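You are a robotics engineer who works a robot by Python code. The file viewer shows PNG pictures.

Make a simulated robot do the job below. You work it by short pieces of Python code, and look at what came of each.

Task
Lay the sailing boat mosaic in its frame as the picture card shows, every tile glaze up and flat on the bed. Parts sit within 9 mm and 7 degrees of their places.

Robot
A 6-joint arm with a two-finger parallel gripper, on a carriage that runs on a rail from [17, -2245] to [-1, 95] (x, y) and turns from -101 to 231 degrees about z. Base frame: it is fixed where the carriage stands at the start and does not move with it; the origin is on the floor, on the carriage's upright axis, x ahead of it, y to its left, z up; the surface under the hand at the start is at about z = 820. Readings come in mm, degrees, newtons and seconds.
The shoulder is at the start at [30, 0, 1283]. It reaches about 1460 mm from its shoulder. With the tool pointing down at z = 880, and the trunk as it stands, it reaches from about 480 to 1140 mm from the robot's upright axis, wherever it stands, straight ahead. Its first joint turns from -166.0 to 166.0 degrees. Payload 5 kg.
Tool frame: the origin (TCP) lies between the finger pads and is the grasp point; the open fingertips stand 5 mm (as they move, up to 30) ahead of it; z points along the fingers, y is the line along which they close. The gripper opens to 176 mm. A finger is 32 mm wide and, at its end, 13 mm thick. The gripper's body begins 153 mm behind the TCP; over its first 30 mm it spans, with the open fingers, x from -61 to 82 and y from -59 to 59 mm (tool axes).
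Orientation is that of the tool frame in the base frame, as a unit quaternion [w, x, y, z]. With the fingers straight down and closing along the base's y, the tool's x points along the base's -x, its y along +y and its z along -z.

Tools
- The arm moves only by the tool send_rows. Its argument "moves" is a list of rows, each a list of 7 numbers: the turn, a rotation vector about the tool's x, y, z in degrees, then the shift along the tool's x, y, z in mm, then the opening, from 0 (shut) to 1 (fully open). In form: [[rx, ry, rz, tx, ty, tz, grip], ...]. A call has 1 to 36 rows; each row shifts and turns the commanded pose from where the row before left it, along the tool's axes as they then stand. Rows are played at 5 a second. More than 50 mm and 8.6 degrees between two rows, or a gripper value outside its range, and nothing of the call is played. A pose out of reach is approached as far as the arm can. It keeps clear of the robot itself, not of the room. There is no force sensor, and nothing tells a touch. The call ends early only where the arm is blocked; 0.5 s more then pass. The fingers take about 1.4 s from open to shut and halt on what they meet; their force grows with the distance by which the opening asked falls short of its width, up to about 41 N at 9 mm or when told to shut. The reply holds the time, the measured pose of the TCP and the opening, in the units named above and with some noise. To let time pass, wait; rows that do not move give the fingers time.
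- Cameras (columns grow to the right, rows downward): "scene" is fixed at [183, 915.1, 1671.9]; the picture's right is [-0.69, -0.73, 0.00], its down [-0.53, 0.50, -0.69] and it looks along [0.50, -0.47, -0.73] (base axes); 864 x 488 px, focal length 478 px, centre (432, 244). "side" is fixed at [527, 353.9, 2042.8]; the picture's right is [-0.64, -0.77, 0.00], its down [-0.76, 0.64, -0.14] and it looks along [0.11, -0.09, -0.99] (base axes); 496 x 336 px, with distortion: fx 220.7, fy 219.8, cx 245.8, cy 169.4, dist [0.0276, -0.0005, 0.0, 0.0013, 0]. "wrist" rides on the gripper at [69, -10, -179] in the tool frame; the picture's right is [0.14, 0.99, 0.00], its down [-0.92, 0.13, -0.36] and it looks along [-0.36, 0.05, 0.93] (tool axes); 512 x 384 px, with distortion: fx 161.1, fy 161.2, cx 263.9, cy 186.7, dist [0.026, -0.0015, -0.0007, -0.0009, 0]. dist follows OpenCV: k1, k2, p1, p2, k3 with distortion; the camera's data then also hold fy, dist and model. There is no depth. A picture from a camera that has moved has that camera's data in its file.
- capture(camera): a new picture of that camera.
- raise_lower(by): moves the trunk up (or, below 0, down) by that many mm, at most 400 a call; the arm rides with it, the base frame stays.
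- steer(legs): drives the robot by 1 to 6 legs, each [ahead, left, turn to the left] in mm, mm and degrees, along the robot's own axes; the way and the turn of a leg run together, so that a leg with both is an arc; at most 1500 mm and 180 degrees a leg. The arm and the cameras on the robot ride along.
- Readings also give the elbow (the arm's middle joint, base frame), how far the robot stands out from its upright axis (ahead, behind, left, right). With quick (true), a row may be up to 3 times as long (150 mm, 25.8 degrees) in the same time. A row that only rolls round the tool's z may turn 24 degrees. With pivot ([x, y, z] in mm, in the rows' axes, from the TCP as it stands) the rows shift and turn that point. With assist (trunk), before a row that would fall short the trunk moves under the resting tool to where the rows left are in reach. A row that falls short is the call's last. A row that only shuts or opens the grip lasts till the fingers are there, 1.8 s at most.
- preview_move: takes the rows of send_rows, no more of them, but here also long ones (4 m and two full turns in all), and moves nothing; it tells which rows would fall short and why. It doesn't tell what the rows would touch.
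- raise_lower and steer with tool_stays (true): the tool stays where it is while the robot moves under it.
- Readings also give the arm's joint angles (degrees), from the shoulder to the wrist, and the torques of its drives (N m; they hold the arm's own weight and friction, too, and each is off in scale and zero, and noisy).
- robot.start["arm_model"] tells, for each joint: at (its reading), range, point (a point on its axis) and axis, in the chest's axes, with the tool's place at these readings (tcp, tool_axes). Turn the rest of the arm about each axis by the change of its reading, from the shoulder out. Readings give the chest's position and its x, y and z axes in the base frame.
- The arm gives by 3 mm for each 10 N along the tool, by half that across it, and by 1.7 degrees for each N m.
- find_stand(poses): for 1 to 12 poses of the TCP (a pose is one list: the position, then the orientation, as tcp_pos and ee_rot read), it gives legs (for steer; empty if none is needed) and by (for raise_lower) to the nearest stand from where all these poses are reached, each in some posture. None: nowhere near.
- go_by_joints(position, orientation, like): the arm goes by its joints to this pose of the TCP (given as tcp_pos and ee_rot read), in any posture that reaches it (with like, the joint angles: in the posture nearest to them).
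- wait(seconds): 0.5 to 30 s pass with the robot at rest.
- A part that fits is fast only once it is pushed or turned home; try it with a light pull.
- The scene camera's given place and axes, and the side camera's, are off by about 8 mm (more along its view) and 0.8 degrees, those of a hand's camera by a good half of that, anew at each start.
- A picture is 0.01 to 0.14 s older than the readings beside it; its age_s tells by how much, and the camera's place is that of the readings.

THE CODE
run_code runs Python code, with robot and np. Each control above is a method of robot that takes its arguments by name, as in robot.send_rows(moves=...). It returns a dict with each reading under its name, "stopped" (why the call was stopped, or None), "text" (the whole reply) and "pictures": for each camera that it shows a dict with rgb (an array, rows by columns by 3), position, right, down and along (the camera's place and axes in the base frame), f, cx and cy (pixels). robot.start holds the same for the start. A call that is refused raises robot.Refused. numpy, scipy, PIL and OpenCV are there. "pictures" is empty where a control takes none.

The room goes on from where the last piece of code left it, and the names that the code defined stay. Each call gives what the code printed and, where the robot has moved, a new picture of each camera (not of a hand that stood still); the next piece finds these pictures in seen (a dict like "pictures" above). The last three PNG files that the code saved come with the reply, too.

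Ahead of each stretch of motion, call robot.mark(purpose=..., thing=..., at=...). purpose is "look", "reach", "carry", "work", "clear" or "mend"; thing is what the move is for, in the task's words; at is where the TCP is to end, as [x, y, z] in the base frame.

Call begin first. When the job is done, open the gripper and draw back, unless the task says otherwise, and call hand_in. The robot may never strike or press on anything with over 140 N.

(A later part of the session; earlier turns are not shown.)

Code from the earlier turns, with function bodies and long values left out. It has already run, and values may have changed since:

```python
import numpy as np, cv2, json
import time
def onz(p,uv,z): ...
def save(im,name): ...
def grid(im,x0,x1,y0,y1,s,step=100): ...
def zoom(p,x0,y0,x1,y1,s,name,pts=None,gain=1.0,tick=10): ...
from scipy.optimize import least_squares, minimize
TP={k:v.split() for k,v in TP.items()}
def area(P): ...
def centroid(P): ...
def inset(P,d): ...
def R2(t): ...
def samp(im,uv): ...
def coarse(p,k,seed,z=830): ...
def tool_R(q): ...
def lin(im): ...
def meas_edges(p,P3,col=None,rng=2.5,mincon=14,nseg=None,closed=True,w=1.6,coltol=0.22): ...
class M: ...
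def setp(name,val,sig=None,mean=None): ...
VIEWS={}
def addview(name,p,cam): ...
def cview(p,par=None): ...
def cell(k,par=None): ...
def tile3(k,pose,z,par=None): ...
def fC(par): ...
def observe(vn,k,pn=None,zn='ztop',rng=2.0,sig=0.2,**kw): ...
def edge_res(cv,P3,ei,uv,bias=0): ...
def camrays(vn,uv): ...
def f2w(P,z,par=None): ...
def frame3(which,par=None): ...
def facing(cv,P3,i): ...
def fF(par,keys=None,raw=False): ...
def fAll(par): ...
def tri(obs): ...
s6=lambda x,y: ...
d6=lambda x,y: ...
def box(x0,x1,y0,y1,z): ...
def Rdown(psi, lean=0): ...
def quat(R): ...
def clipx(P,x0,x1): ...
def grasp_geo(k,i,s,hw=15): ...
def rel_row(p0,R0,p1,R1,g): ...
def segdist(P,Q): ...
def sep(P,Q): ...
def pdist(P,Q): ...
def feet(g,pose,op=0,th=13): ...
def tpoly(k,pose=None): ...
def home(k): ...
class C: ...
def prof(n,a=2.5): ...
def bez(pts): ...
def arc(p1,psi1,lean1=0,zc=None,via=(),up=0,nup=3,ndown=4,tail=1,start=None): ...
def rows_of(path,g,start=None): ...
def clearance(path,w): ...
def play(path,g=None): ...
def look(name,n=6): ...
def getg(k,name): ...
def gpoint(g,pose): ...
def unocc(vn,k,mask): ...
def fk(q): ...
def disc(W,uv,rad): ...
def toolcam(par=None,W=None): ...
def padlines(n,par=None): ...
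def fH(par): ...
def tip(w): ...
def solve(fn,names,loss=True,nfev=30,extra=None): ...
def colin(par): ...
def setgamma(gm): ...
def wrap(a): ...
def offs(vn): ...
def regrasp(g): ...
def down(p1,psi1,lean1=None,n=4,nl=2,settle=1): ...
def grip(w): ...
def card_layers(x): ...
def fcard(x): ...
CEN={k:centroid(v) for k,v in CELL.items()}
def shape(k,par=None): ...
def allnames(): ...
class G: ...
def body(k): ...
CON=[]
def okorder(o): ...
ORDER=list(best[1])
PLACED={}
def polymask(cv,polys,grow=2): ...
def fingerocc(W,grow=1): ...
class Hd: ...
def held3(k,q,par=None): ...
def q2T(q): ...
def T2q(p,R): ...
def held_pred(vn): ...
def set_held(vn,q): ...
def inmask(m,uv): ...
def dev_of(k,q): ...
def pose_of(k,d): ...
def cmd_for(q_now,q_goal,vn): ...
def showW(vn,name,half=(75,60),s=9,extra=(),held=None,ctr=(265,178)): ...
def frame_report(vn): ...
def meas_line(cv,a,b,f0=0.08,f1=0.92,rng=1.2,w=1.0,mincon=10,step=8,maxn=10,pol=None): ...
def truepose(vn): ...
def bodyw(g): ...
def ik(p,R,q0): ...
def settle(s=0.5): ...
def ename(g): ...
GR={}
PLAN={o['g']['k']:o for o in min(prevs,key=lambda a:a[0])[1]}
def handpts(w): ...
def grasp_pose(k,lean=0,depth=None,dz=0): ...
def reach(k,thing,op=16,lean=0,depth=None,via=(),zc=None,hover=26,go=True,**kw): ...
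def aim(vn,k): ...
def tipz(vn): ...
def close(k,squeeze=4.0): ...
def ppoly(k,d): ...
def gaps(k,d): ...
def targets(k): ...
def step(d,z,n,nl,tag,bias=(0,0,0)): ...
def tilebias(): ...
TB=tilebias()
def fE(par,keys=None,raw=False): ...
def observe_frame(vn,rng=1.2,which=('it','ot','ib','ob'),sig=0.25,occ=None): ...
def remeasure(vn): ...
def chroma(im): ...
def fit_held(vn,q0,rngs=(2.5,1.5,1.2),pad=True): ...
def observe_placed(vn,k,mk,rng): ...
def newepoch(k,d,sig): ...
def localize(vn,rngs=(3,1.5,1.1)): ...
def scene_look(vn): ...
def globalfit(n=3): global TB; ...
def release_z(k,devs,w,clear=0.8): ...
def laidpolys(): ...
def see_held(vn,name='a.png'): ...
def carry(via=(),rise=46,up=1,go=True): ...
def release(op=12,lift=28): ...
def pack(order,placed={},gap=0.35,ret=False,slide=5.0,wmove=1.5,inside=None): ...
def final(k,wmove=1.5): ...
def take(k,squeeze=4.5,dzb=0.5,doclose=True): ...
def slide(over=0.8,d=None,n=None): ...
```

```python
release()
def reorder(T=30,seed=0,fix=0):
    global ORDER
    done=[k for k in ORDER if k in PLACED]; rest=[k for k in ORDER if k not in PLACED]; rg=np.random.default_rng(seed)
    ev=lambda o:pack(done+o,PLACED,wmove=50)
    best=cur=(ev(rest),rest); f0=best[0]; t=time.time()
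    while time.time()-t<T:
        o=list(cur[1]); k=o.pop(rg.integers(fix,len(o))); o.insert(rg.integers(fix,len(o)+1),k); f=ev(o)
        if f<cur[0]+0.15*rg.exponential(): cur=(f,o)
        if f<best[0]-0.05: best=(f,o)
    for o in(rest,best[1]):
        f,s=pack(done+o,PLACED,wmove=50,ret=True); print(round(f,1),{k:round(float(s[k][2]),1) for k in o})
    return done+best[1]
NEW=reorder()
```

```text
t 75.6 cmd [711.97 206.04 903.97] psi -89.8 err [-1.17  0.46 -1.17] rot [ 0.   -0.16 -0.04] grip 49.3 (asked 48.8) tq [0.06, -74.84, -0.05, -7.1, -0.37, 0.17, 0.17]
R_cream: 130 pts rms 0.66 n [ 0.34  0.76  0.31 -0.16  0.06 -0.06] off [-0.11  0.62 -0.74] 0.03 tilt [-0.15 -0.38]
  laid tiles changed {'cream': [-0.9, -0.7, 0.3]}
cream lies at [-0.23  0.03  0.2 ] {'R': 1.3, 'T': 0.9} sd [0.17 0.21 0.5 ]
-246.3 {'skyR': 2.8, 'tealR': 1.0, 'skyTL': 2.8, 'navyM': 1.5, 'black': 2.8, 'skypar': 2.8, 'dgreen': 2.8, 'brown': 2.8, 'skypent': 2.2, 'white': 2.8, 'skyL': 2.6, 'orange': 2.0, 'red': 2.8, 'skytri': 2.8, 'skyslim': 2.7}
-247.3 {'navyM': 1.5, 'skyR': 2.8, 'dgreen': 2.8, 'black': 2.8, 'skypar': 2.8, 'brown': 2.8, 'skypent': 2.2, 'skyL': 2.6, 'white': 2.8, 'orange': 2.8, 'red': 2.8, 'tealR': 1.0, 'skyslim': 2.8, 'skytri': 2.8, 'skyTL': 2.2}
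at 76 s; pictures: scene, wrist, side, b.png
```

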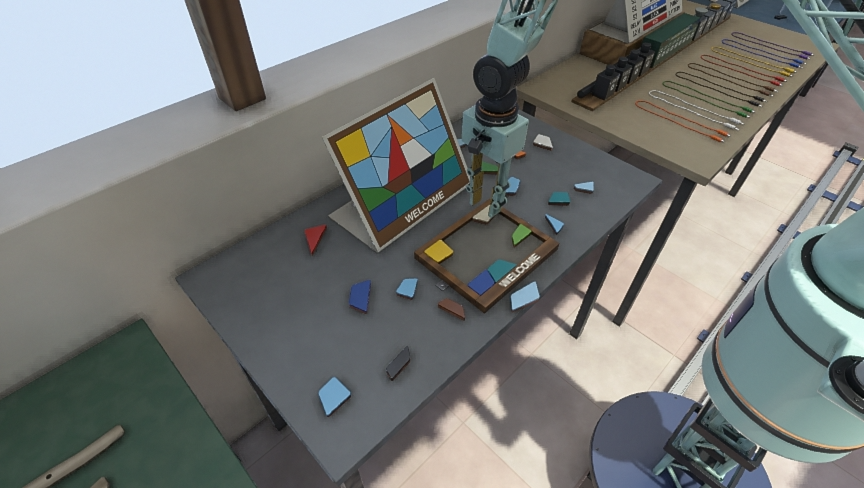

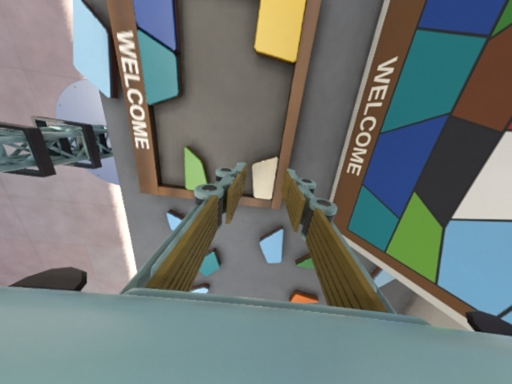

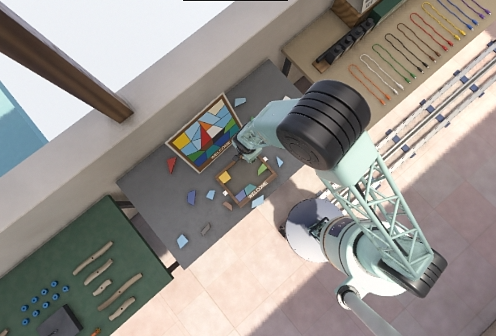

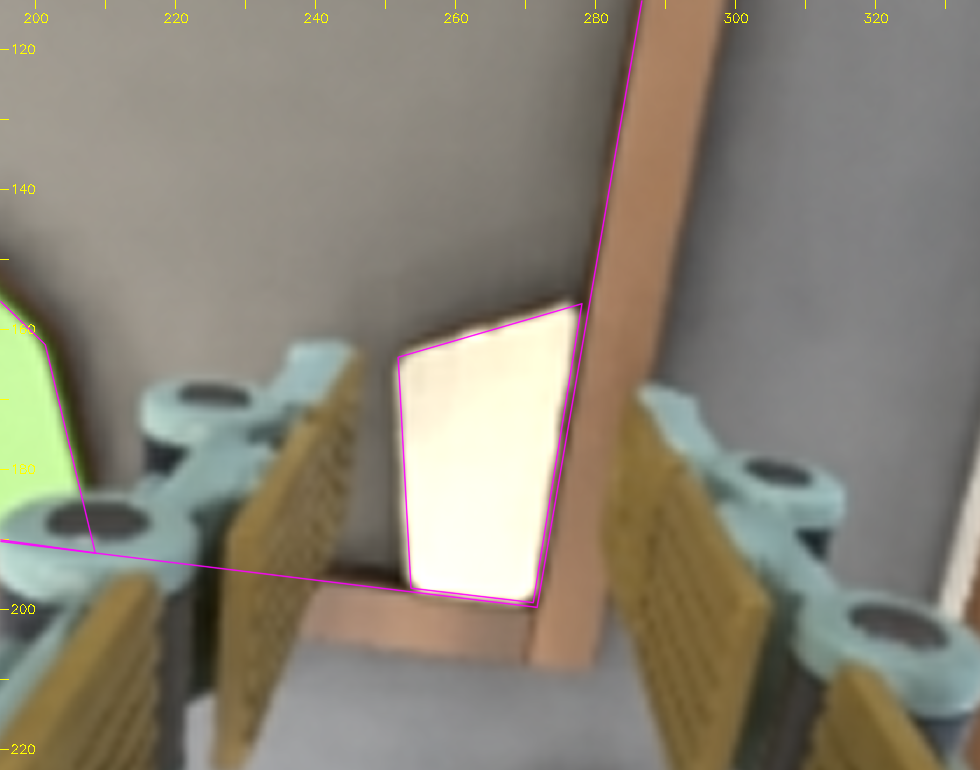

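```python
reach('skyR','blue sky tile, right')
take('skyR')
carry()
```

```text
{'card': 85, 'wall': 332, 'table2': 589, 'j7': (88, 99), 'rows': 11} at the grasp {'card': 98, 'wall': 342, 'table2': 845, 'j7': (88, 88), 'rows': 1}
t 78.0 cmd [679.1  503.41 882.82] psi -55.1 err [-0.8  -1.51 -0.72] rot [-0.05  0.15 -0.04] grip 56.0 (asked 56.4) tq [-1.81, -82.32, -0.17, -10.09, -0.42, 0.11, 0.47]
A_skyR: 138 pts rms 1.08 n [-0.53 -1.19  0.6  -0.02  0.05  0.04] off [ 0.    0.27 -1.58] -0.02 tilt [-0.04 -0.13]
tile moved by [ 0.   -0.01 -0.05] res [ 0.2  0.2  0.2 -0.  -0.1  0.1  0.2 -0.   0.1  0.1  0.   0.3  0.1  0.1 -0.1 -0.1  0.   0.1  0.2] off (array([ 0.  ,  0.27, -1.57]), np.float64(-0.024712105362539205))
t 79.1 cmd [679.11 503.14 858.9 ] psi -55.2 err [-2.11  0.16 -0.3 ] rot [ 0.11  0.2  -0.01] grip 56.0 (asked 56.4) tq [-0.87, -83.37, -0.29, -9.03, -0.31, 0.26, 0.28]
B_skyR: 140 pts rms 1.12 n [-0.91 -0.39 -0.2  -0.11  0.04  0.06] off [-0.13  0.47 -0.84] -0.06 tilt [ 0.05 -0.07]
at the grasp: error (tool axes) [ 0.24 -0.05 -1.23] yaw -0.03 depth 3.27
t 79.9 cmd [679.11 503.14 858.9 ] psi -55.2 err [-1.21  0.16  0.3 ] rot [ 0.11  0.2  -0.01] grip 39.7 (asked 34.9) tq [-0.56, -81.52, -0.02, -7.43, -0.37, 0.35, 0.32]
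width model 40.37 read 39.7
shifted by [-1.16  0.41 -0.06] held 28 pts, edges [0.05, 0.0, 0.02, 0.05] bias [0.28 0.46] rms 0.12 pad [-0.09 -0.  ] depth 2.63
entry clearances {'skyR': 2.8, 'tealR': 1.9, 'skyTL': 2.8, 'navyM': 1.9, 'black': 2.8, 'skypar': 2.8, 'dgreen': 2.8, 'brown': 2.8, 'skypent': 2.2, 'white': 2.8, 'skyL': 2.6, 'orange': 2.2, 'red': 2.8, 'skytri': 2.8, 'skyslim': 2.2}
final [ 0.61  0.75 -0.  ] {'cream': 0.3, 'R': 0.5} entry [-1.65 -2.18  0.  ] {'cream': 2.8, 'R': 2.8} pushes {'lgreen': [0.0, 1.2, 0.6]}
release z 847.7152080834854
{'card': 103, 'wall': 342, 'table2': 519, 'j7': (-92, 88), 'rows': 24}
t 84.9 cmd [675.71 172.72 888.23] psi 99.4 err [-1.81 -0.52 -1.13] rot [-0.07 -0.09 -0.04] grip 39.7 (asked 34.9) tq [-1.95, -74.54, -0.83, -4.49, -0.48, 0.39, 0.19]
H_skyR: 91 pts rms 0.80 n [ 0.8   0.09 -0.82 -0.05 -0.13  0.03] off [-0.35 -1.14 -1.19] -0.03 tilt [ 0.01 -0.18]
  slip [0.12 0.16 0.06] held 28 pts, edges [0.08, -0.15, 0.05, -0.05] bias [0.03 0.39] rms 0.17 pad [ 0.07 -0.06]
  dev [-0.61 -2.33  0.06] gaps {'cream': 3.2, 'R': 1.7} top z 859.7 release z 847.72
at 85 s; pictures: scene, wrist, side, a.png
```

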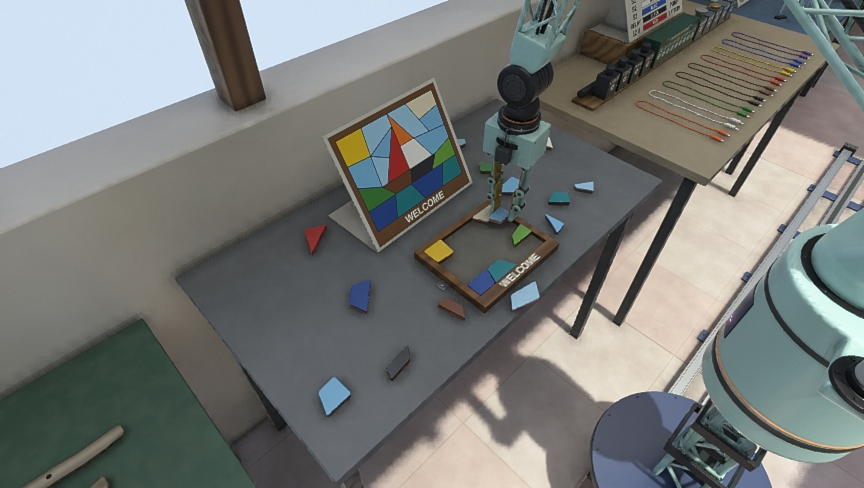

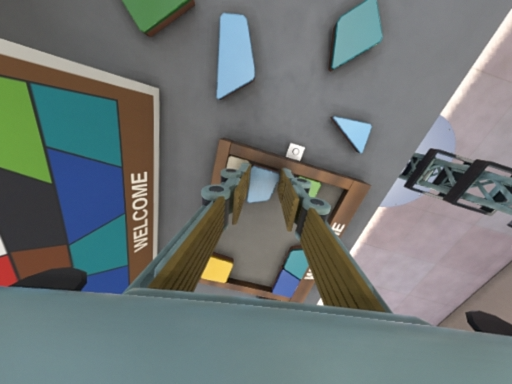

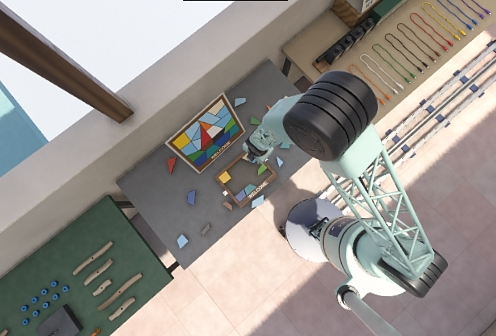

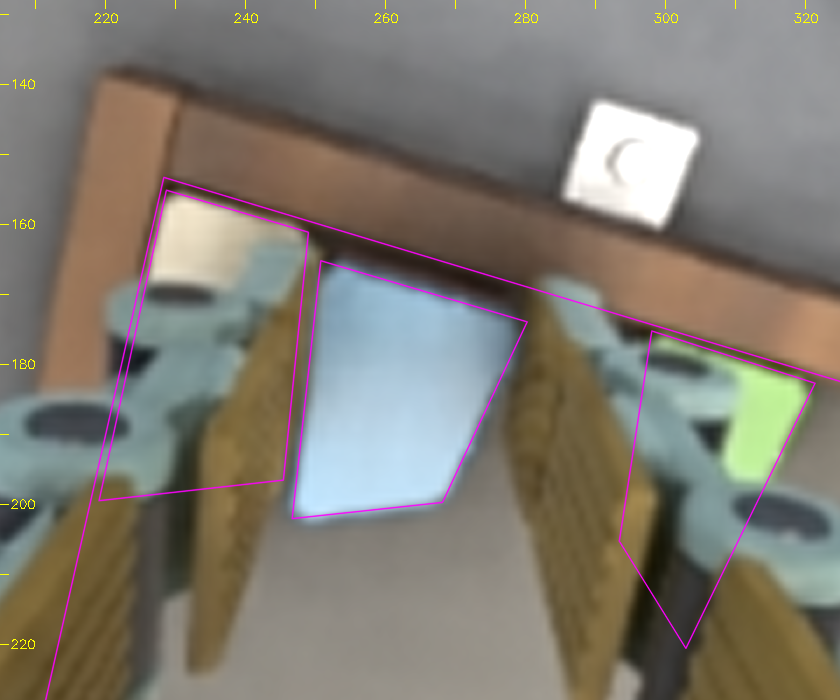

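```python
ELOG=[]
def enter(e=None,dz=0.2):
    e=Hd.e if e is None else np.array(e,float); o=offs(Hd.vn)[0]
    pred=np.array([0.5*(o[0]+0.5)+0.03,o[1]-0.35,0.3*(o[2]-1.0)-0.28]); p0=C.p.copy()
    dd=step(e,Hd.z+dz,3,2,'I',bias=o-pred); ELOG.append((Hd.k,C.p-p0,o,offs(Hd.vn)[0],pred))
    assert abs(Hd.q[3]-Hd.z)<2.5, 'height off'
    return dd
_take=take
def take(k,squeeze=4.5,dzb=0.0,doclose=True): return _take(k,squeeze,dzb,doclose)
enter()
final('skyR'); dd=slide(1.0,d=[1.0,1.2,0])
```

```text
step [ -0.33   1.4  -12.04] -0.11
t 85.8 cmd [675.37 174.11 876.19] psi 99.3 err [-2.07  0.69 -0.59] rot [-0.07 -0.09  0.08] grip 39.7 (asked 34.9) tq [0.54, -74.39, -1.32, -4.35, -0.09, 0.08, 0.41]
I_skyR: 77 pts rms 0.77 n [ 0.41 -1.3  -0.85 -0.04 -0.11  0.  ] off [-0.16 -0.88 -0.59] 0.05 tilt [ 0.03 -0.14]
  slip [-0.02  0.02 -0.04] held 28 pts, edges [0.04, -0.1, 0.03, -0.01] bias [0.04 0.35] rms 0.15 pad [ 0.04 -0.02]
  dev [-2.29 -2.49  0.02] gaps {'cream': 3.0, 'R': 3.4} top z 848.27 release z 847.72
missed by [-0.64 -0.31  0.02] 0.35
entry clearances {'tealR': 1.9, 'skyTL': 2.8, 'navyM': 1.9, 'black': 2.8, 'skypar': 2.8, 'dgreen': 2.8, 'brown': 2.8, 'skypent': 2.2, 'white': 2.8, 'skyL': 2.6, 'orange': 2.2, 'red': 2.8, 'skytri': 2.8, 'skyslim': 2.2}
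final [ 0.8   0.73 -0.  ] {'cream': 0.3, 'R': 0.3} pushes {'lgreen': [0.0, 1.2, 0.6]}
step [ 4.45 -3.92 -0.15] -0.04
t 86.5 cmd [679.83 170.2  876.03] psi 99.3 err [-1.33  0.   -0.23] rot [0.07 0.09 0.12] grip 39.7 (asked 34.9) tq [0.55, -73.26, 0.85, -6.25, -0.57, -0.2, 0.42]
J_skyR: 104 pts rms 0.81 n [-0.13 -1.77 -1.9  -0.06 -0.18 -0.02] off [ 0.13 -0.23 -0.4 ] 0.06 tilt [0.18 0.01]
  slip [-0.11  0.01  0.16] held 28 pts, edges [0.06, -0.12, 0.04, -0.07] bias [0.   0.39] rms 0.20 pad [-0.04 -0.18]
  dev [1.02 2.14 0.08] gaps {'cream': -1.0, 'R': 0.1} top z 848.33 release z 847.72
missed by [-0.65  0.2   0.08] 0.22
at 87 s; pictures: scene, wrist, side, a.png
```

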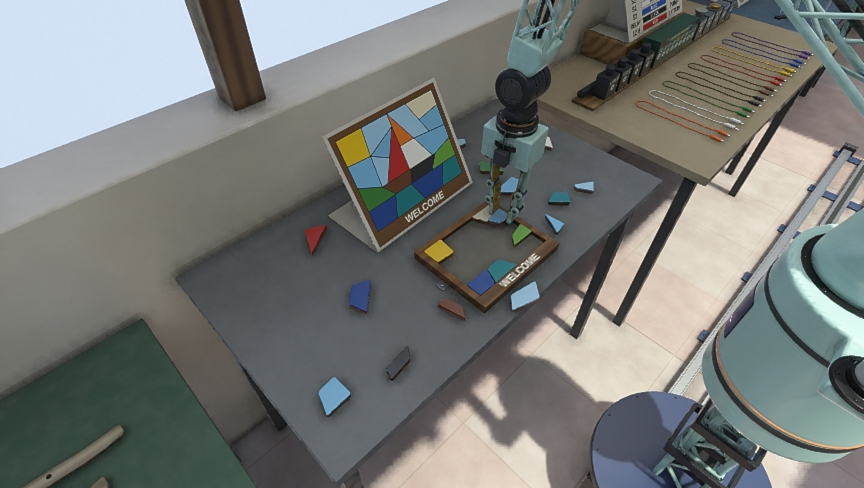

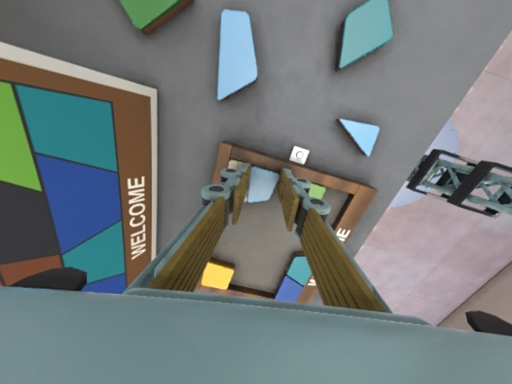

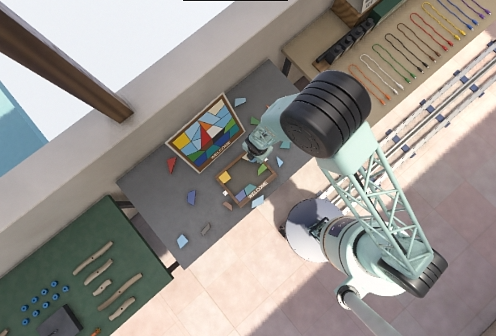

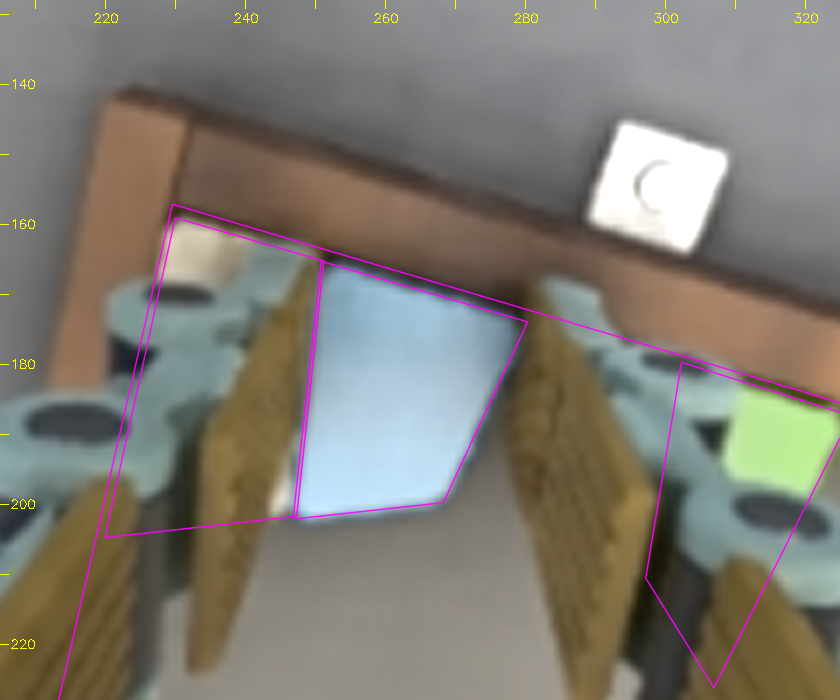

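```python
def lingaps(D):
    out=[]
    for a,b,nn,p,q in CON:
        if a not in D or (b is not None and b not in D): continue
        for X in(p,q):
            def mv(k): rr=X-CEN[k]; return D[k]@[nn[0],nn[1],(-rr[1]*nn[0]+rr[0]*nn[1])/30]
            out.append((G.ins+(G.W/2-120 if abs(nn[0])>.5 else G.H/2-90)-mv(a)) if b is None else 2*G.ins-mv(a)+mv(b))
    return np.array(out)
def resolve(D,sig):
    ks=list(D); x0=np.concatenate([D[k] for k in ks]); sg=np.repeat([sig.get(k,1.0) for k in ks],3)
    un=lambda x:{k:x[3*i:3*i+3] for i,k in enumerate(ks)}
    s=least_squares(lambda x:np.r_[(x-x0)/sg,np.minimum(lingaps(un(x)),0)/0.1],x0); return un(s.x)
def release(op=12,lift=28):
    k=Hd.k; q=Hd.q.copy(); w=C.r['grip_width']; d=dev_of(k,q)
    robot.mark(purpose='clear',thing=C.thing,at=(C.p+[0,0,lift]).round().tolist())
    pa=[(C.p+[0,0,z],C.psi,C.lean) for z in(0.15,0.3,0.8)]+[(C.p+[0,0,1+(lift-1)*a],C.psi,C.lean) for a in prof(3,1.5)]; pa.append(pa[-1])
    play(pa,(w+op)/176)
    D=resolve({**PLACED,k:d},{k:0.3}); gp=gaps(k,d)
    for j in list(PLACED):
        if gp.get(j,9)<0.8 or abs(D[j]-PLACED[j]).max()>0.3: newepoch(j,D[j],[.4,.4,.7])
    Hd.k=None; newepoch(k,D[k],[.5,.5,.8]); vn='R_'+k; look(vn); localize(vn)
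    print(k,'lies at',PLACED[k],gaps(k,PLACED[k]))
    showW(vn,'b.png',half=(70,55),s=7,extra=laidpolys(),ctr=(265,168))
release()
reach('tealR','teal water tile, right')
take('tealR')
scene_look('S_6'); print({k:v.round(1).tolist() for k,v in PLACED.items()})
carry()
```

```text
t 88.3 cmd [679.83 170.2  904.03] psi 99.3 err [-2.73  0.   -1.03] rot [-0.15 -0.17  0.12] grip 51.5 (asked 51.7) tq [-0.81, -72.18, -0.05, -5.49, -0.56, 0.19, 0.39]
R_skyR: 121 pts rms 0.75 n [ 0.76 -0.69  0.63 -0.02 -0.09  0.01] off [-0.73 -0.02 -0.93] 0.15 tilt [ 0.03 -0.25]
  laid tiles changed {'navyL': [-0.4, 0.1, -0.1], 'skyR': [-1.3, -1.4, -0.1]}
skyR lies at [-0.24  0.64 -0.02] {'cream': 1.1, 'R': 1.4}
{'card': 114, 'wall': 360, 'table2': 333, 'j7': (-92, -54), 'rows': 11} at the grasp {'card': 208, 'wall': 406, 'table2': 329, 'j7': (-54, -54), 'rows': 1}
t 91.0 cmd [627.52  -9.13 882.84] psi 44.9 err [ 0.18  0.93 -0.14] rot [-0.15  0.06  0.05] grip 56.9 (asked 57.0) tq [-1.06, -71.05, 0.27, -2.11, -0.18, 0.26, 0.34]
A_tealR: 105 pts rms 0.91 n [-0.73  0.   -0.49 -0.06  0.06  0.06] off [ 0.45 -0.43 -0.78] 0.07 tilt [-0.03  0.09]
tile moved by [-0.07 -0.08 -0.29] res [ 0.2  0.1 -0.1 -0.3  0.2 -0.5 -0.3 -0.3 -0.3 -0.2 -0.2 -0.  -0.2  0.1 -0.1 -0.4 -0.5 -0.7 -0.7 -0.5] off (array([ 0.43, -0.45, -0.8 ]), np.float64(0.0710163527694192))
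t 92.0 cmd [627.01  -8.77 857.64] psi 44.5 err [-1.91  0.57 -0.04] rot [-0.15  0.06 -0.1 ] grip 56.9 (asked 57.0) tq [-1.9, -71.26, 0.02, -2.62, -0.31, 0.36, 0.19]
B_tealR: 103 pts rms 1.06 n [-0.92 -0.41  0.9  -0.07  0.1   0.1 ] off [-0.32 -0.15  0.26] -0.07 tilt [-0.01  0.14]
at the grasp: error (tool axes) [ 0.27  0.69 -1.05] yaw -0.15 depth 3.44
t 92.9 cmd [627.01  -8.77 857.64] psi 44.5 err [-1.61  0.57 -0.14] rot [-0.15  0.06 -0.1 ] grip 41.1 (asked 35.5) tq [-1.66, -71.12, -1.01, -2.77, -0.23, 0.28, 0.39]
width model 41.0 read 41.1
shifted by [-0.49  0.09 -0.17] held 22 pts, edges [0.12, 0.03, 0.04, None] bias [0.13 0.49] rms 0.22 pad [-0.18  0.02] depth 3.56
{'tealM': [-0.0, -1.1, 0.3], 'lgreen': [0.4, 0.3, -0.6], 'yellow': [-0.7, 1.0, 0.4], 'navyL': [-1.7, -0.3, 0.1], 'cream': [-0.4, 0.8, 0.1], 'skyR': [-0.2, 0.6, -0.0]}
entry clearances {'tealR': 1.0, 'skyTL': 2.8, 'navyM': 1.5, 'black': 2.8, 'skypar': 2.8, 'dgreen': 2.8, 'brown': 2.8, 'skypent': 2.2, 'white': 2.8, 'skyL': 2.6, 'orange': 2.2, 'red': 2.8, 'skytri': 2.8, 'skyslim': 2.3}
final [ 0.79 -0.16 -0.  ] {'lgreen': 1.0, 'R': 0.4, 'B': 1.0} entry [ 0.16 -0.16  0.  ] {'lgreen': 1.0, 'R': 1.0, 'B': 1.0} pushes {'lgreen': [0.0, 0.2, 0.0]}
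release z 848.659155624596
{'card': 195, 'wall': 406, 'table2': 336, 'j7': (-81, -54), 'rows': 11}
t 95.6 cmd [570.67 183.84 887.33] psi 90.5 err [-2.97 -0.24 -0.93] rot [ 0.08  0.08 -0.19] grip 41.1 (asked 35.5) tq [-1.19, -66.79, 0.77, -1.81, -0.33, 0.22, 0.39]
H_tealR: 101 pts rms 0.63 n [-1.3  -0.49 -0.09  0.04 -0.02  0.  ] off [-0.67 -1.24 -1.32] -0.09 tilt [0.05 0.25]
  laid tiles changed {'cream': [0.5, 0.2, -0.1]}
  slip [ 0.38 -0.24  0.23] held 22 pts, edges [0.07, -0.29, 0.05, None] bias [0.01 0.41] rms 0.23 pad [-0.56 -0.21]
  dev [ 1.59 -0.48  0.11] gaps {'lgreen': 1.2, 'R': -0.5, 'B': 0.5} top z 859.59 release z 848.66
at 96 s; pictures: scene, wrist, side, b.png, a.png
```

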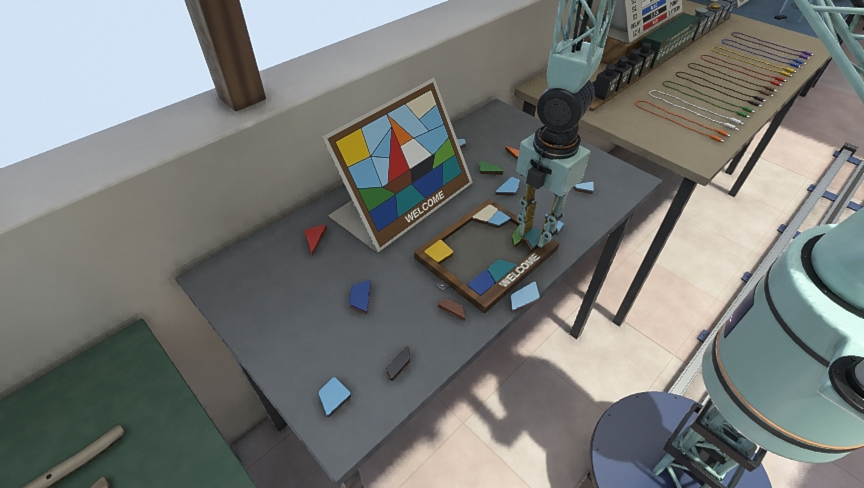

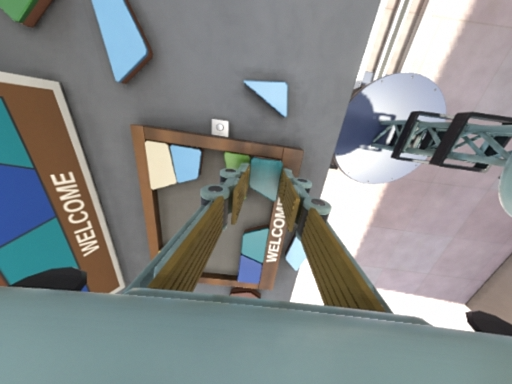

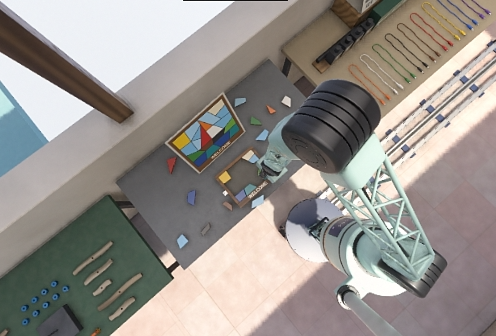

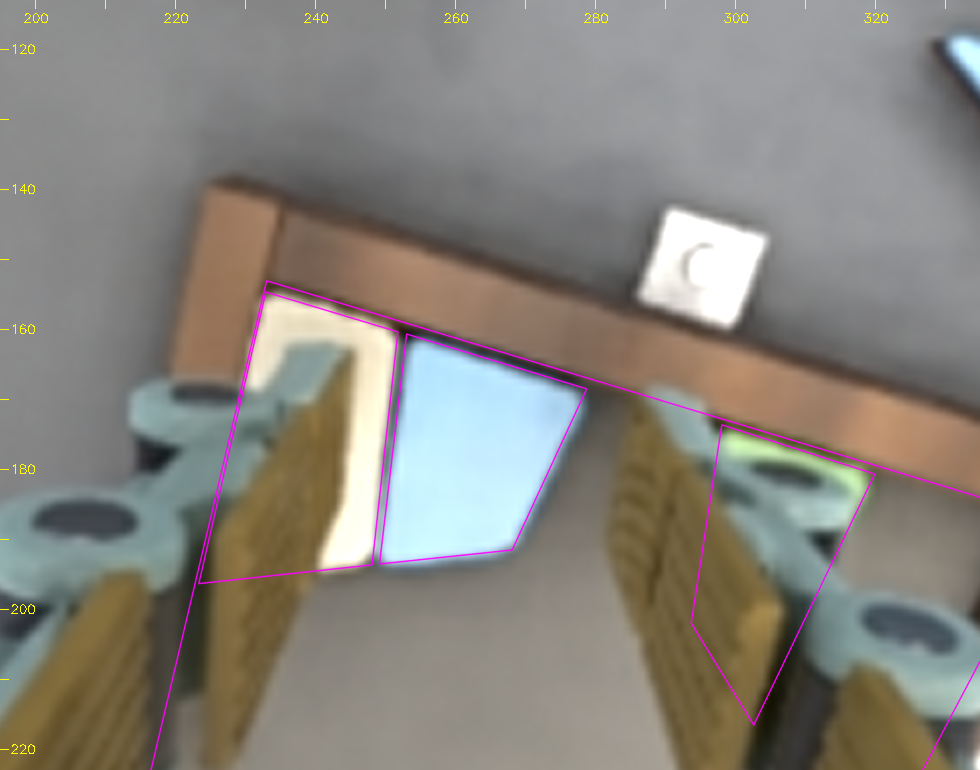

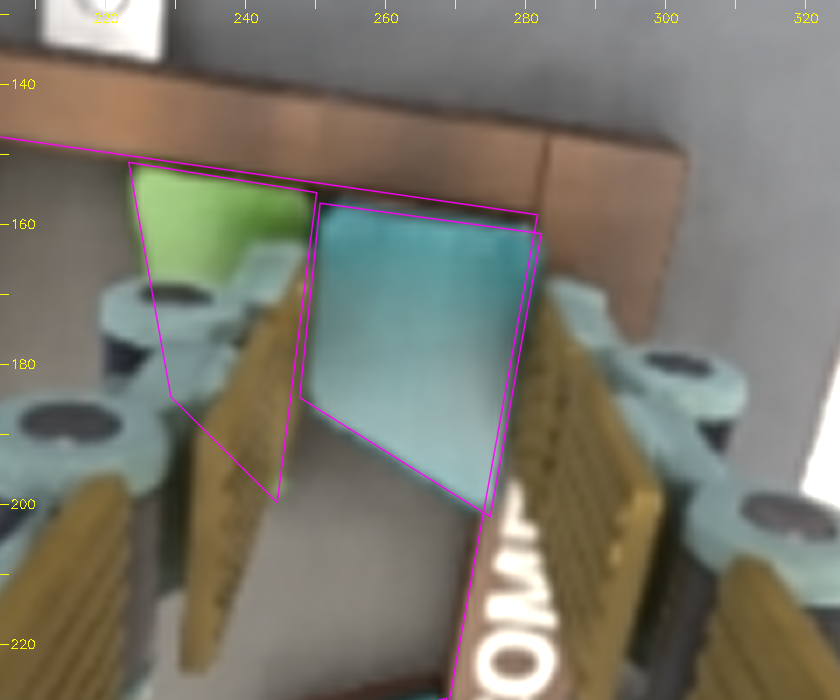

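```python
YC=-0.25
def fit_held(vn,q0,rngs=(2.5,1.5,1.2),pad=True):
    k=Hd.k; g=Hd.g; W=VIEWS[vn]; cv=cview(W); q=np.array(q0,float); p,R,_=truepose(vn); w=W['w']; B=np.c_[body(k),np.zeros(len(TP[k]))]
    cc_=dict(cv); cc_['img']=128+chroma(cv['img'])+0.15*(cv['img'].mean(-1,keepdims=True)-128)
    def padres(x):
        a,Ra=q2T(x); Y=((B@Ra.T+a)-p)@R-[0,YC,0]
        if g['i'] is None: return np.array([(Y[:,1].max()+Y[:,1].min())/2])
        i=g['i']; j=(i+1)%len(B); e=Y[j]-Y[i]; y0=Y[i,1]-Y[i,0]*e[1]/e[0]
        return np.array([(abs(y0)-(g['wb'] if g['par'] else w)/2)*np.sign(y0),np.degrees(np.arctan(e[1]/e[0]))])
    for rng in rngs:
        e=[a+(0,) for a in meas_edges(cv,held3(k,q),rng=rng,coltol=0.9,w=1.4)]
        if k not in('white','black','cream'): e+=[a+(1,) for a in meas_edges(cc_,held3(k,q),rng=rng,coltol=0.9,w=1.8,mincon=10)]
        X=(onz(cv,np.array([a[1] for a in e]),q[3])-p)@R; ok=~((abs(X[:,0])<22)&(abs(X[:,1])>w/2-3.5))
        e=[a for a,o in zip(e,ok) if o]
        ei=np.array([a[0] for a in e]); uv=np.array([a[1] for a in e]); con=np.array([a[2] for a in e]); md=np.array([a[3] for a in e]); d=camrays(vn,uv)
        full=lambda x:np.r_[x[:3],q0[3:]]
        def f(x):
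            pr=padres(full(x)); pr=pr/([.15,.3] if len(pr)==2 else [.4])
            return np.r_[(edge_res(cv,held3(k,full(x)),ei,d)-x[3+md])/(np.where(md,.4,.3)*np.sqrt(1+(np.where(md,15,30)/con)**2)),(x[:3]-q0[:3])/[5,5,8],(x[3]-TB[k])/0.25,(x[4]-0.35)/0.25,pr*(1 if pad else 1e-3)]
        s=least_squares(f,np.r_[q[:3],0,0],loss='soft_l1',f_scale=2); q=full(s.x)
    r=edge_res(cv,held3(k,q),ei,d)-s.x[3+md]; Hd.pts=uv[md==0]
    Hd.info=f"held {len(r)} pts, edges {[round(float(r[ei==i].mean()),2) if (ei==i).any() else None for i in range(len(TP[k]))]} bias {s.x[3:]} rms {r.std():.2f} pad {padres(q)}"
    return q
remeasure('H_tealR')
Hd.e=np.array([-4,-0.1,-0.1]); print(gaps('tealR',Hd.e))
dd=step(Hd.e,857.8,2,2,'K',bias=(-0.3,0.3,0))
```

```text
H_tealR: 102 pts rms 0.63 n [-1.3  -0.49 -0.09  0.04 -0.02  0.  ] off [-0.67 -1.24 -1.32] -0.09 tilt [0.05 0.25]
dev [ 1.57 -0.66  0.05] {'lgreen': 1.5, 'R': -0.4, 'B': 0.4} 859.5840945334776
{'lgreen': 1.1, 'R': 5.1, 'B': 1.0}
step [ 0.22  5.87 -1.78] -0.28
t 96.3 cmd [570.89 189.71 885.55] psi 90.2 err [-3.29  1.19 -2.05] rot [-0.    0.16  0.09] grip 41.1 (asked 35.5) tq [-0.14, -68.37, 0.73, -1.9, -0.11, 0.27, 0.23]
K_tealR: 92 pts rms 0.62 n [-0.56 -0.21  0.05  0.09  0.06  0.11] off [-0.91 -0.   -1.56] 0.15 tilt [-0.06  0.41]
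  slip [-0.02  0.06 -0.02] held 22 pts, edges [0.07, -0.36, 0.04, None] bias [0.02 0.38] rms 0.22 pad [-0.12 -0.06]
  dev [-5.61 -0.63  0.01] gaps {'lgreen': 1.6, 'R': 6.7, 'B': 0.5} top z 857.56 release z 848.66
missed by [-1.61 -0.53  0.11] -0.24
at 96 s; pictures: scene, wrist, side, a.png
```

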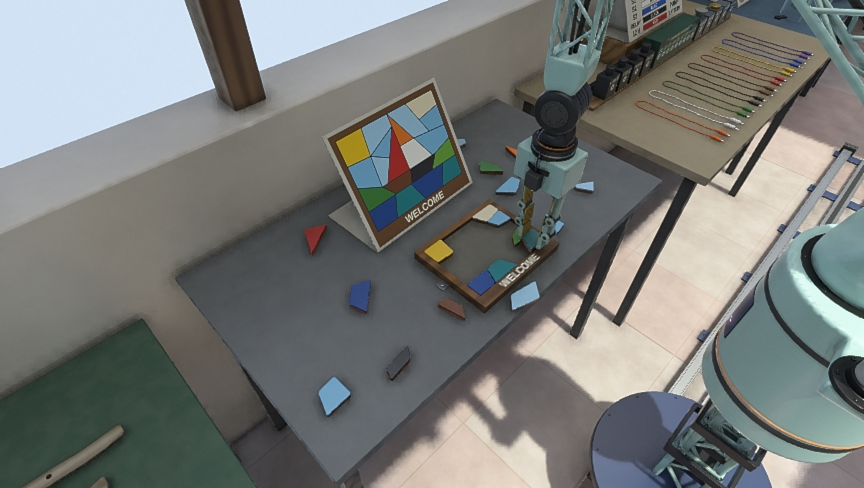

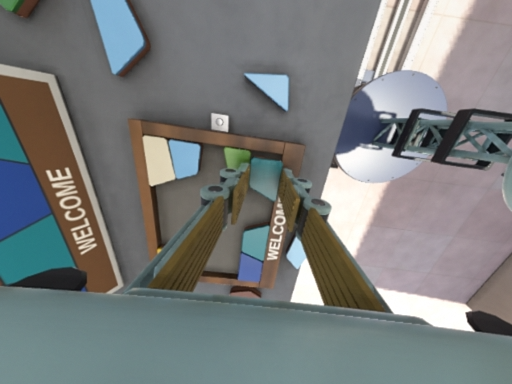

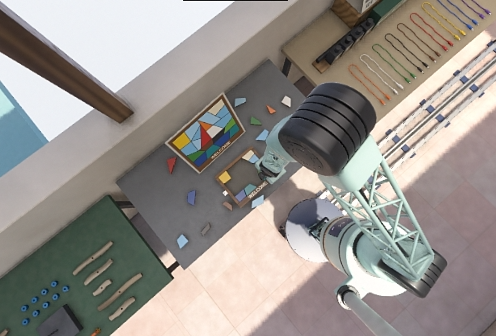

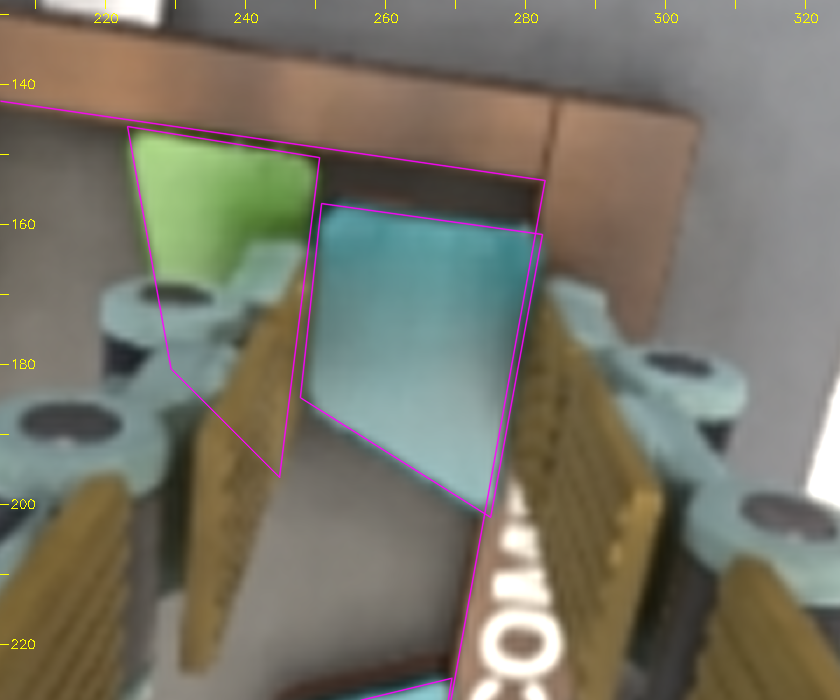

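```python
dd=enter([-5.6,-0.05,0])
```

```text
step [-0.16  0.35 -9.21] -0.02
t 97.2 cmd [570.74 190.06 876.33] psi 90.2 err [-1.34 -1.16 -0.73] rot [0.08 0.08 0.12] grip 41.1 (asked 35.5) tq [0.07, -66.97, -0.24, -0.69, -0.25, 0.45, 0.17]
I_tealR: 85 pts rms 0.62 n [-0.07 -0.34 -0.59  0.11  0.    0.02] off [-0.53 -1.26 -0.72] 0.26 tilt [0.03 0.26]
  slip [-0.    0.03  0.01] held 22 pts, edges [0.08, -0.33, 0.04, None] bias [0.04 0.4 ] rms 0.20 pad [-0.11 -0.07]
  dev [-4.71 -0.42  0.06] gaps {'lgreen': 1.3, 'R': 5.8, 'B': 0.7} top z 849.18 release z 848.66
missed by [ 0.89 -0.37  0.06] 0.32
at 97 s; pictures: scene, wrist, side, a.png
```

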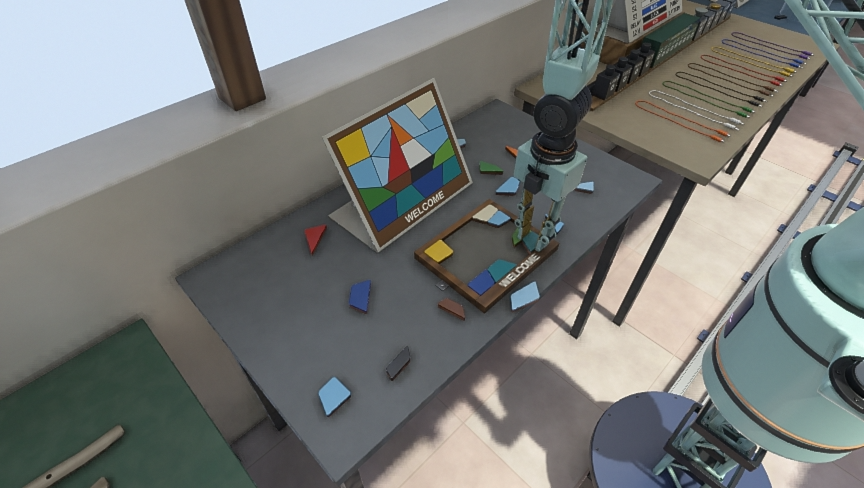

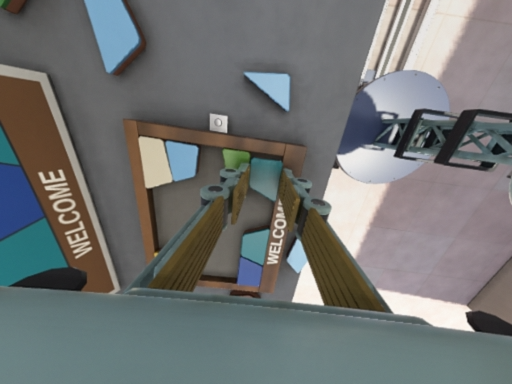

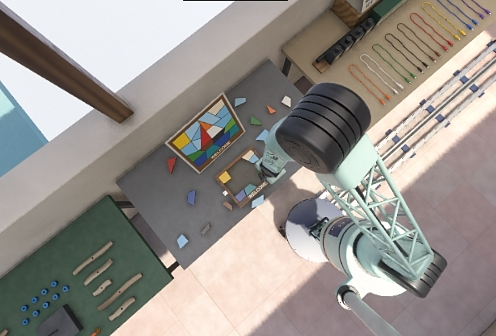

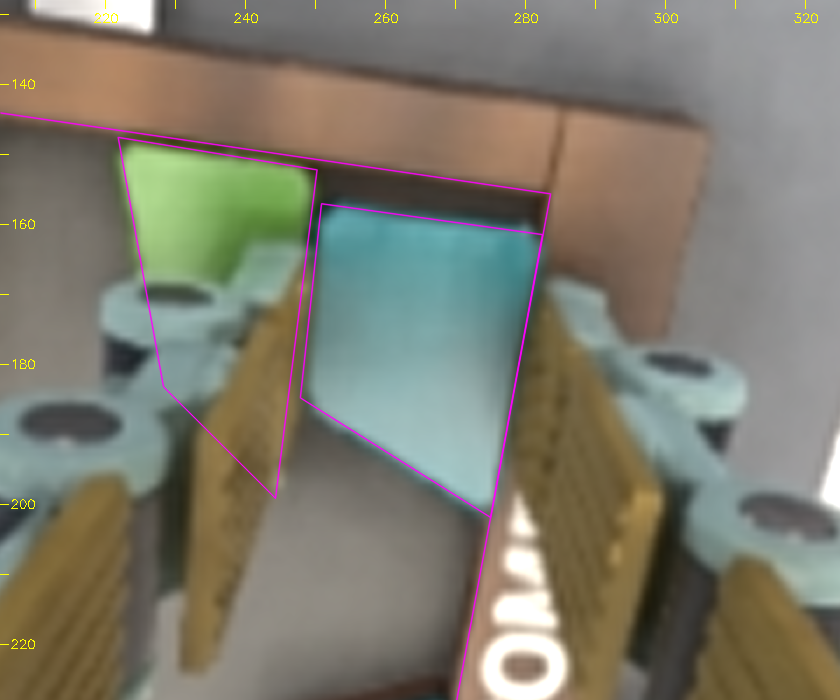

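```python
final('tealR',0.3); final('tealR',50)
dd=slide(0.9,d=[1.0,-0.7,0])
```

```text
entry clearances {'skyTL': 2.8, 'navyM': 2.0, 'black': 2.8, 'skypar': 2.8, 'dgreen': 2.8, 'brown': 2.8, 'skypent': 2.2, 'white': 2.8, 'skyL': 2.6, 'orange': 2.2, 'red': 2.8, 'skytri': 2.8, 'skyslim': 2.2}
final [ 0.8 -0.8 -0. ] {'lgreen': 1.7, 'R': 0.3, 'B': 0.3} pushes {'tealM': [0.0, 0.0, -0.2], 'lgreen': [0.3, 1.2, 0.0], 'yellow': [0.0, 0.0, -0.4], 'skyR': [0.2, 0.9, 0.0]}
entry clearances {'skyTL': 2.8, 'navyM': 1.5, 'black': 2.8, 'skypar': 2.8, 'dgreen': 2.8, 'brown': 2.8, 'skypent': 2.2, 'white': 2.8, 'skyL': 2.5, 'orange': 2.1, 'red': 2.8, 'skytri': 2.8, 'skyslim': 2.2}
final [ 0.8  -0.73 -0.  ] {'lgreen': 1.6, 'R': 0.3, 'B': 0.4} pushes {}
step [-0.28 -6.62 -0.12] -0.12
t 98.3 cmd [570.46 183.44 876.21] psi 90.1 err [-1.36  1.26 -1.51] rot [-0.    0.16  0.16] grip 41.1 (asked 35.5) tq [1.91, -66.08, 0.68, -0.15, -0.06, 1.19, 0.22]
J_tealR: 98 pts rms 0.59 n [-0.05 -0.67  0.77  0.06  0.17 -0.06] off [ 0.35 -0.4  -0.67] 0.30 tilt [0.05 0.22]
  slip [ 0.   -0.02 -0.02] held 22 pts, edges [0.06, -0.33, 0.06, None] bias [0.02 0.46] rms 0.18 pad [-0.11 -0.05]
  dev [1.06 0.14 0.01] gaps {'lgreen': 0.7, 'R': 0.1, 'B': 1.3} top z 849.11 release z 848.66
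missed by [-0.84  0.88  0.01] 0.05
at 98 s; pictures: scene, wrist, side, a.png
```

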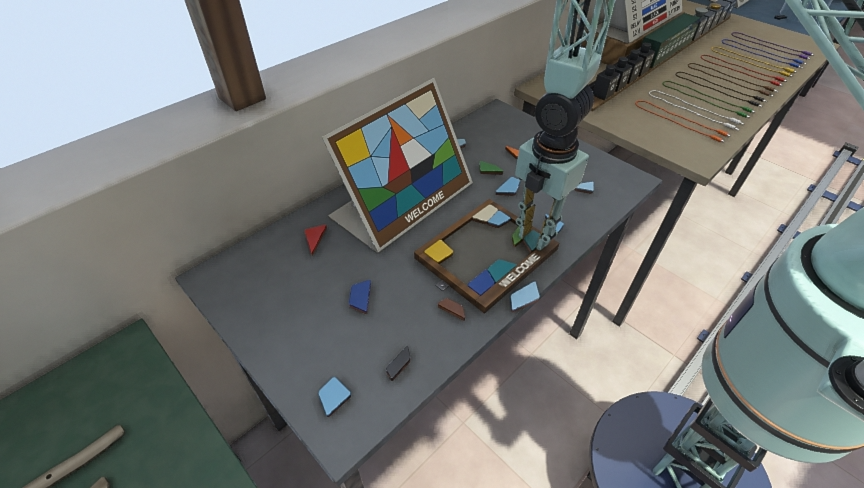

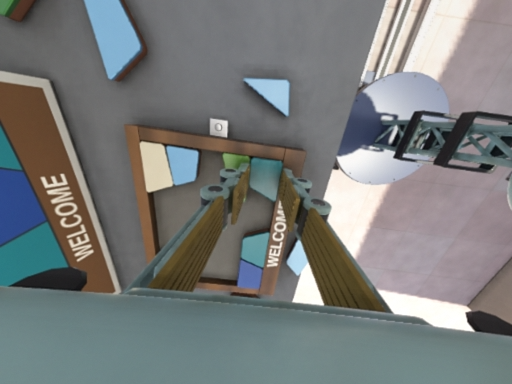

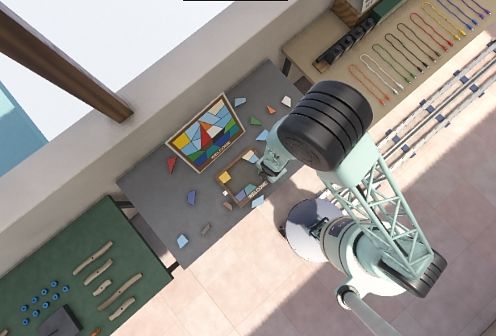

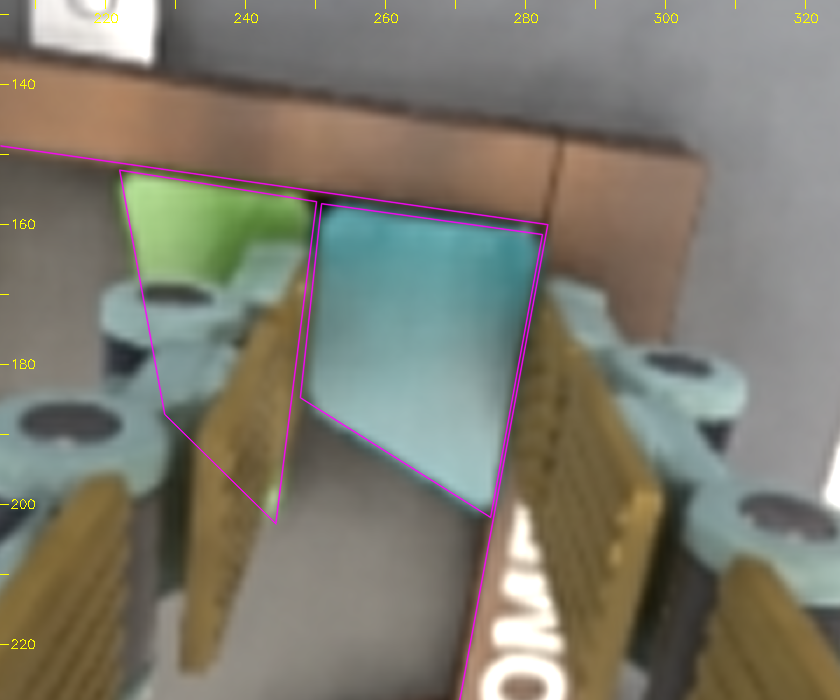

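```python
release()
for g in GR['skyTL']:
    g['wb']=bodyw(g); tp=M.par['t_skyTL']
    for ps in (tp[2]+g['an'])%180+np.array([-180,0]): print(ename(g),round(g['wb']),round(ps),g['s'],g['xc'],g['marg'],clearance([(np.r_[gpoint(g,tp),857],ps,0),(np.r_[gpoint(g,tp),903],ps,0)],g['wb']+16))
pa=reach('skyTL','pale sky tile, top left',via=[(760,-40)],go=False)
```

```text
t 100.3 cmd [570.46 183.44 904.21] psi 90.1 err [-1.46  1.56 -0.21] rot [ 0.   -0.16 -0.  ] grip 53.1 (asked 53.1) tq [-0.81, -63.73, 0.13, -2.11, -0.37, 0.2, 0.29]
R_tealR: 103 pts rms 0.61 n [-0.66 -0.84 -0.14  0.09 -0.08  0.03] off [ 0.2   0.56 -0.44] 0.08 tilt [ 0.05 -0.15]
  laid tiles changed {'lgreen': [-0.1, 0.6, 0.1], 'tealR': [-0.6, 0.3, 0.1]}
tealR lies at [0.49 0.42 0.07] {'lgreen': 1.0, 'R': 0.6, 'B': 1.5}
AB 63 -43 0.0 -0.43917200813434704 14.560827991865652 {'card': 19, 'wall': 40, 'table2': 347, 'j7': (39, 39), 'rows': 2}
AB 63 137 0.0 -0.43917200813434704 14.560827991865652 {'card': 22, 'wall': 18, 'table2': 347, 'j7': (-141, -141), 'rows': 2}
BE 45 -104 -11.0 -15.686540700880132 10.313459299119868 {'card': 2, 'wall': 34, 'table2': 391, 'j7': (101, 101), 'rows': 2}
BE 45 76 -11.0 -15.686540700880132 10.313459299119868 {'card': 19, 'wall': 34, 'table2': 376, 'j7': (-79, -79), 'rows': 2}
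{'card': 20, 'wall': 40, 'table2': 339, 'j7': (-80, 39), 'rows': 21} at the grasp {'card': 19, 'wall': 40, 'table2': 347, 'j7': (39, 39), 'rows': 1}
at 100 s; pictures: scene, wrist, side, b.png
```

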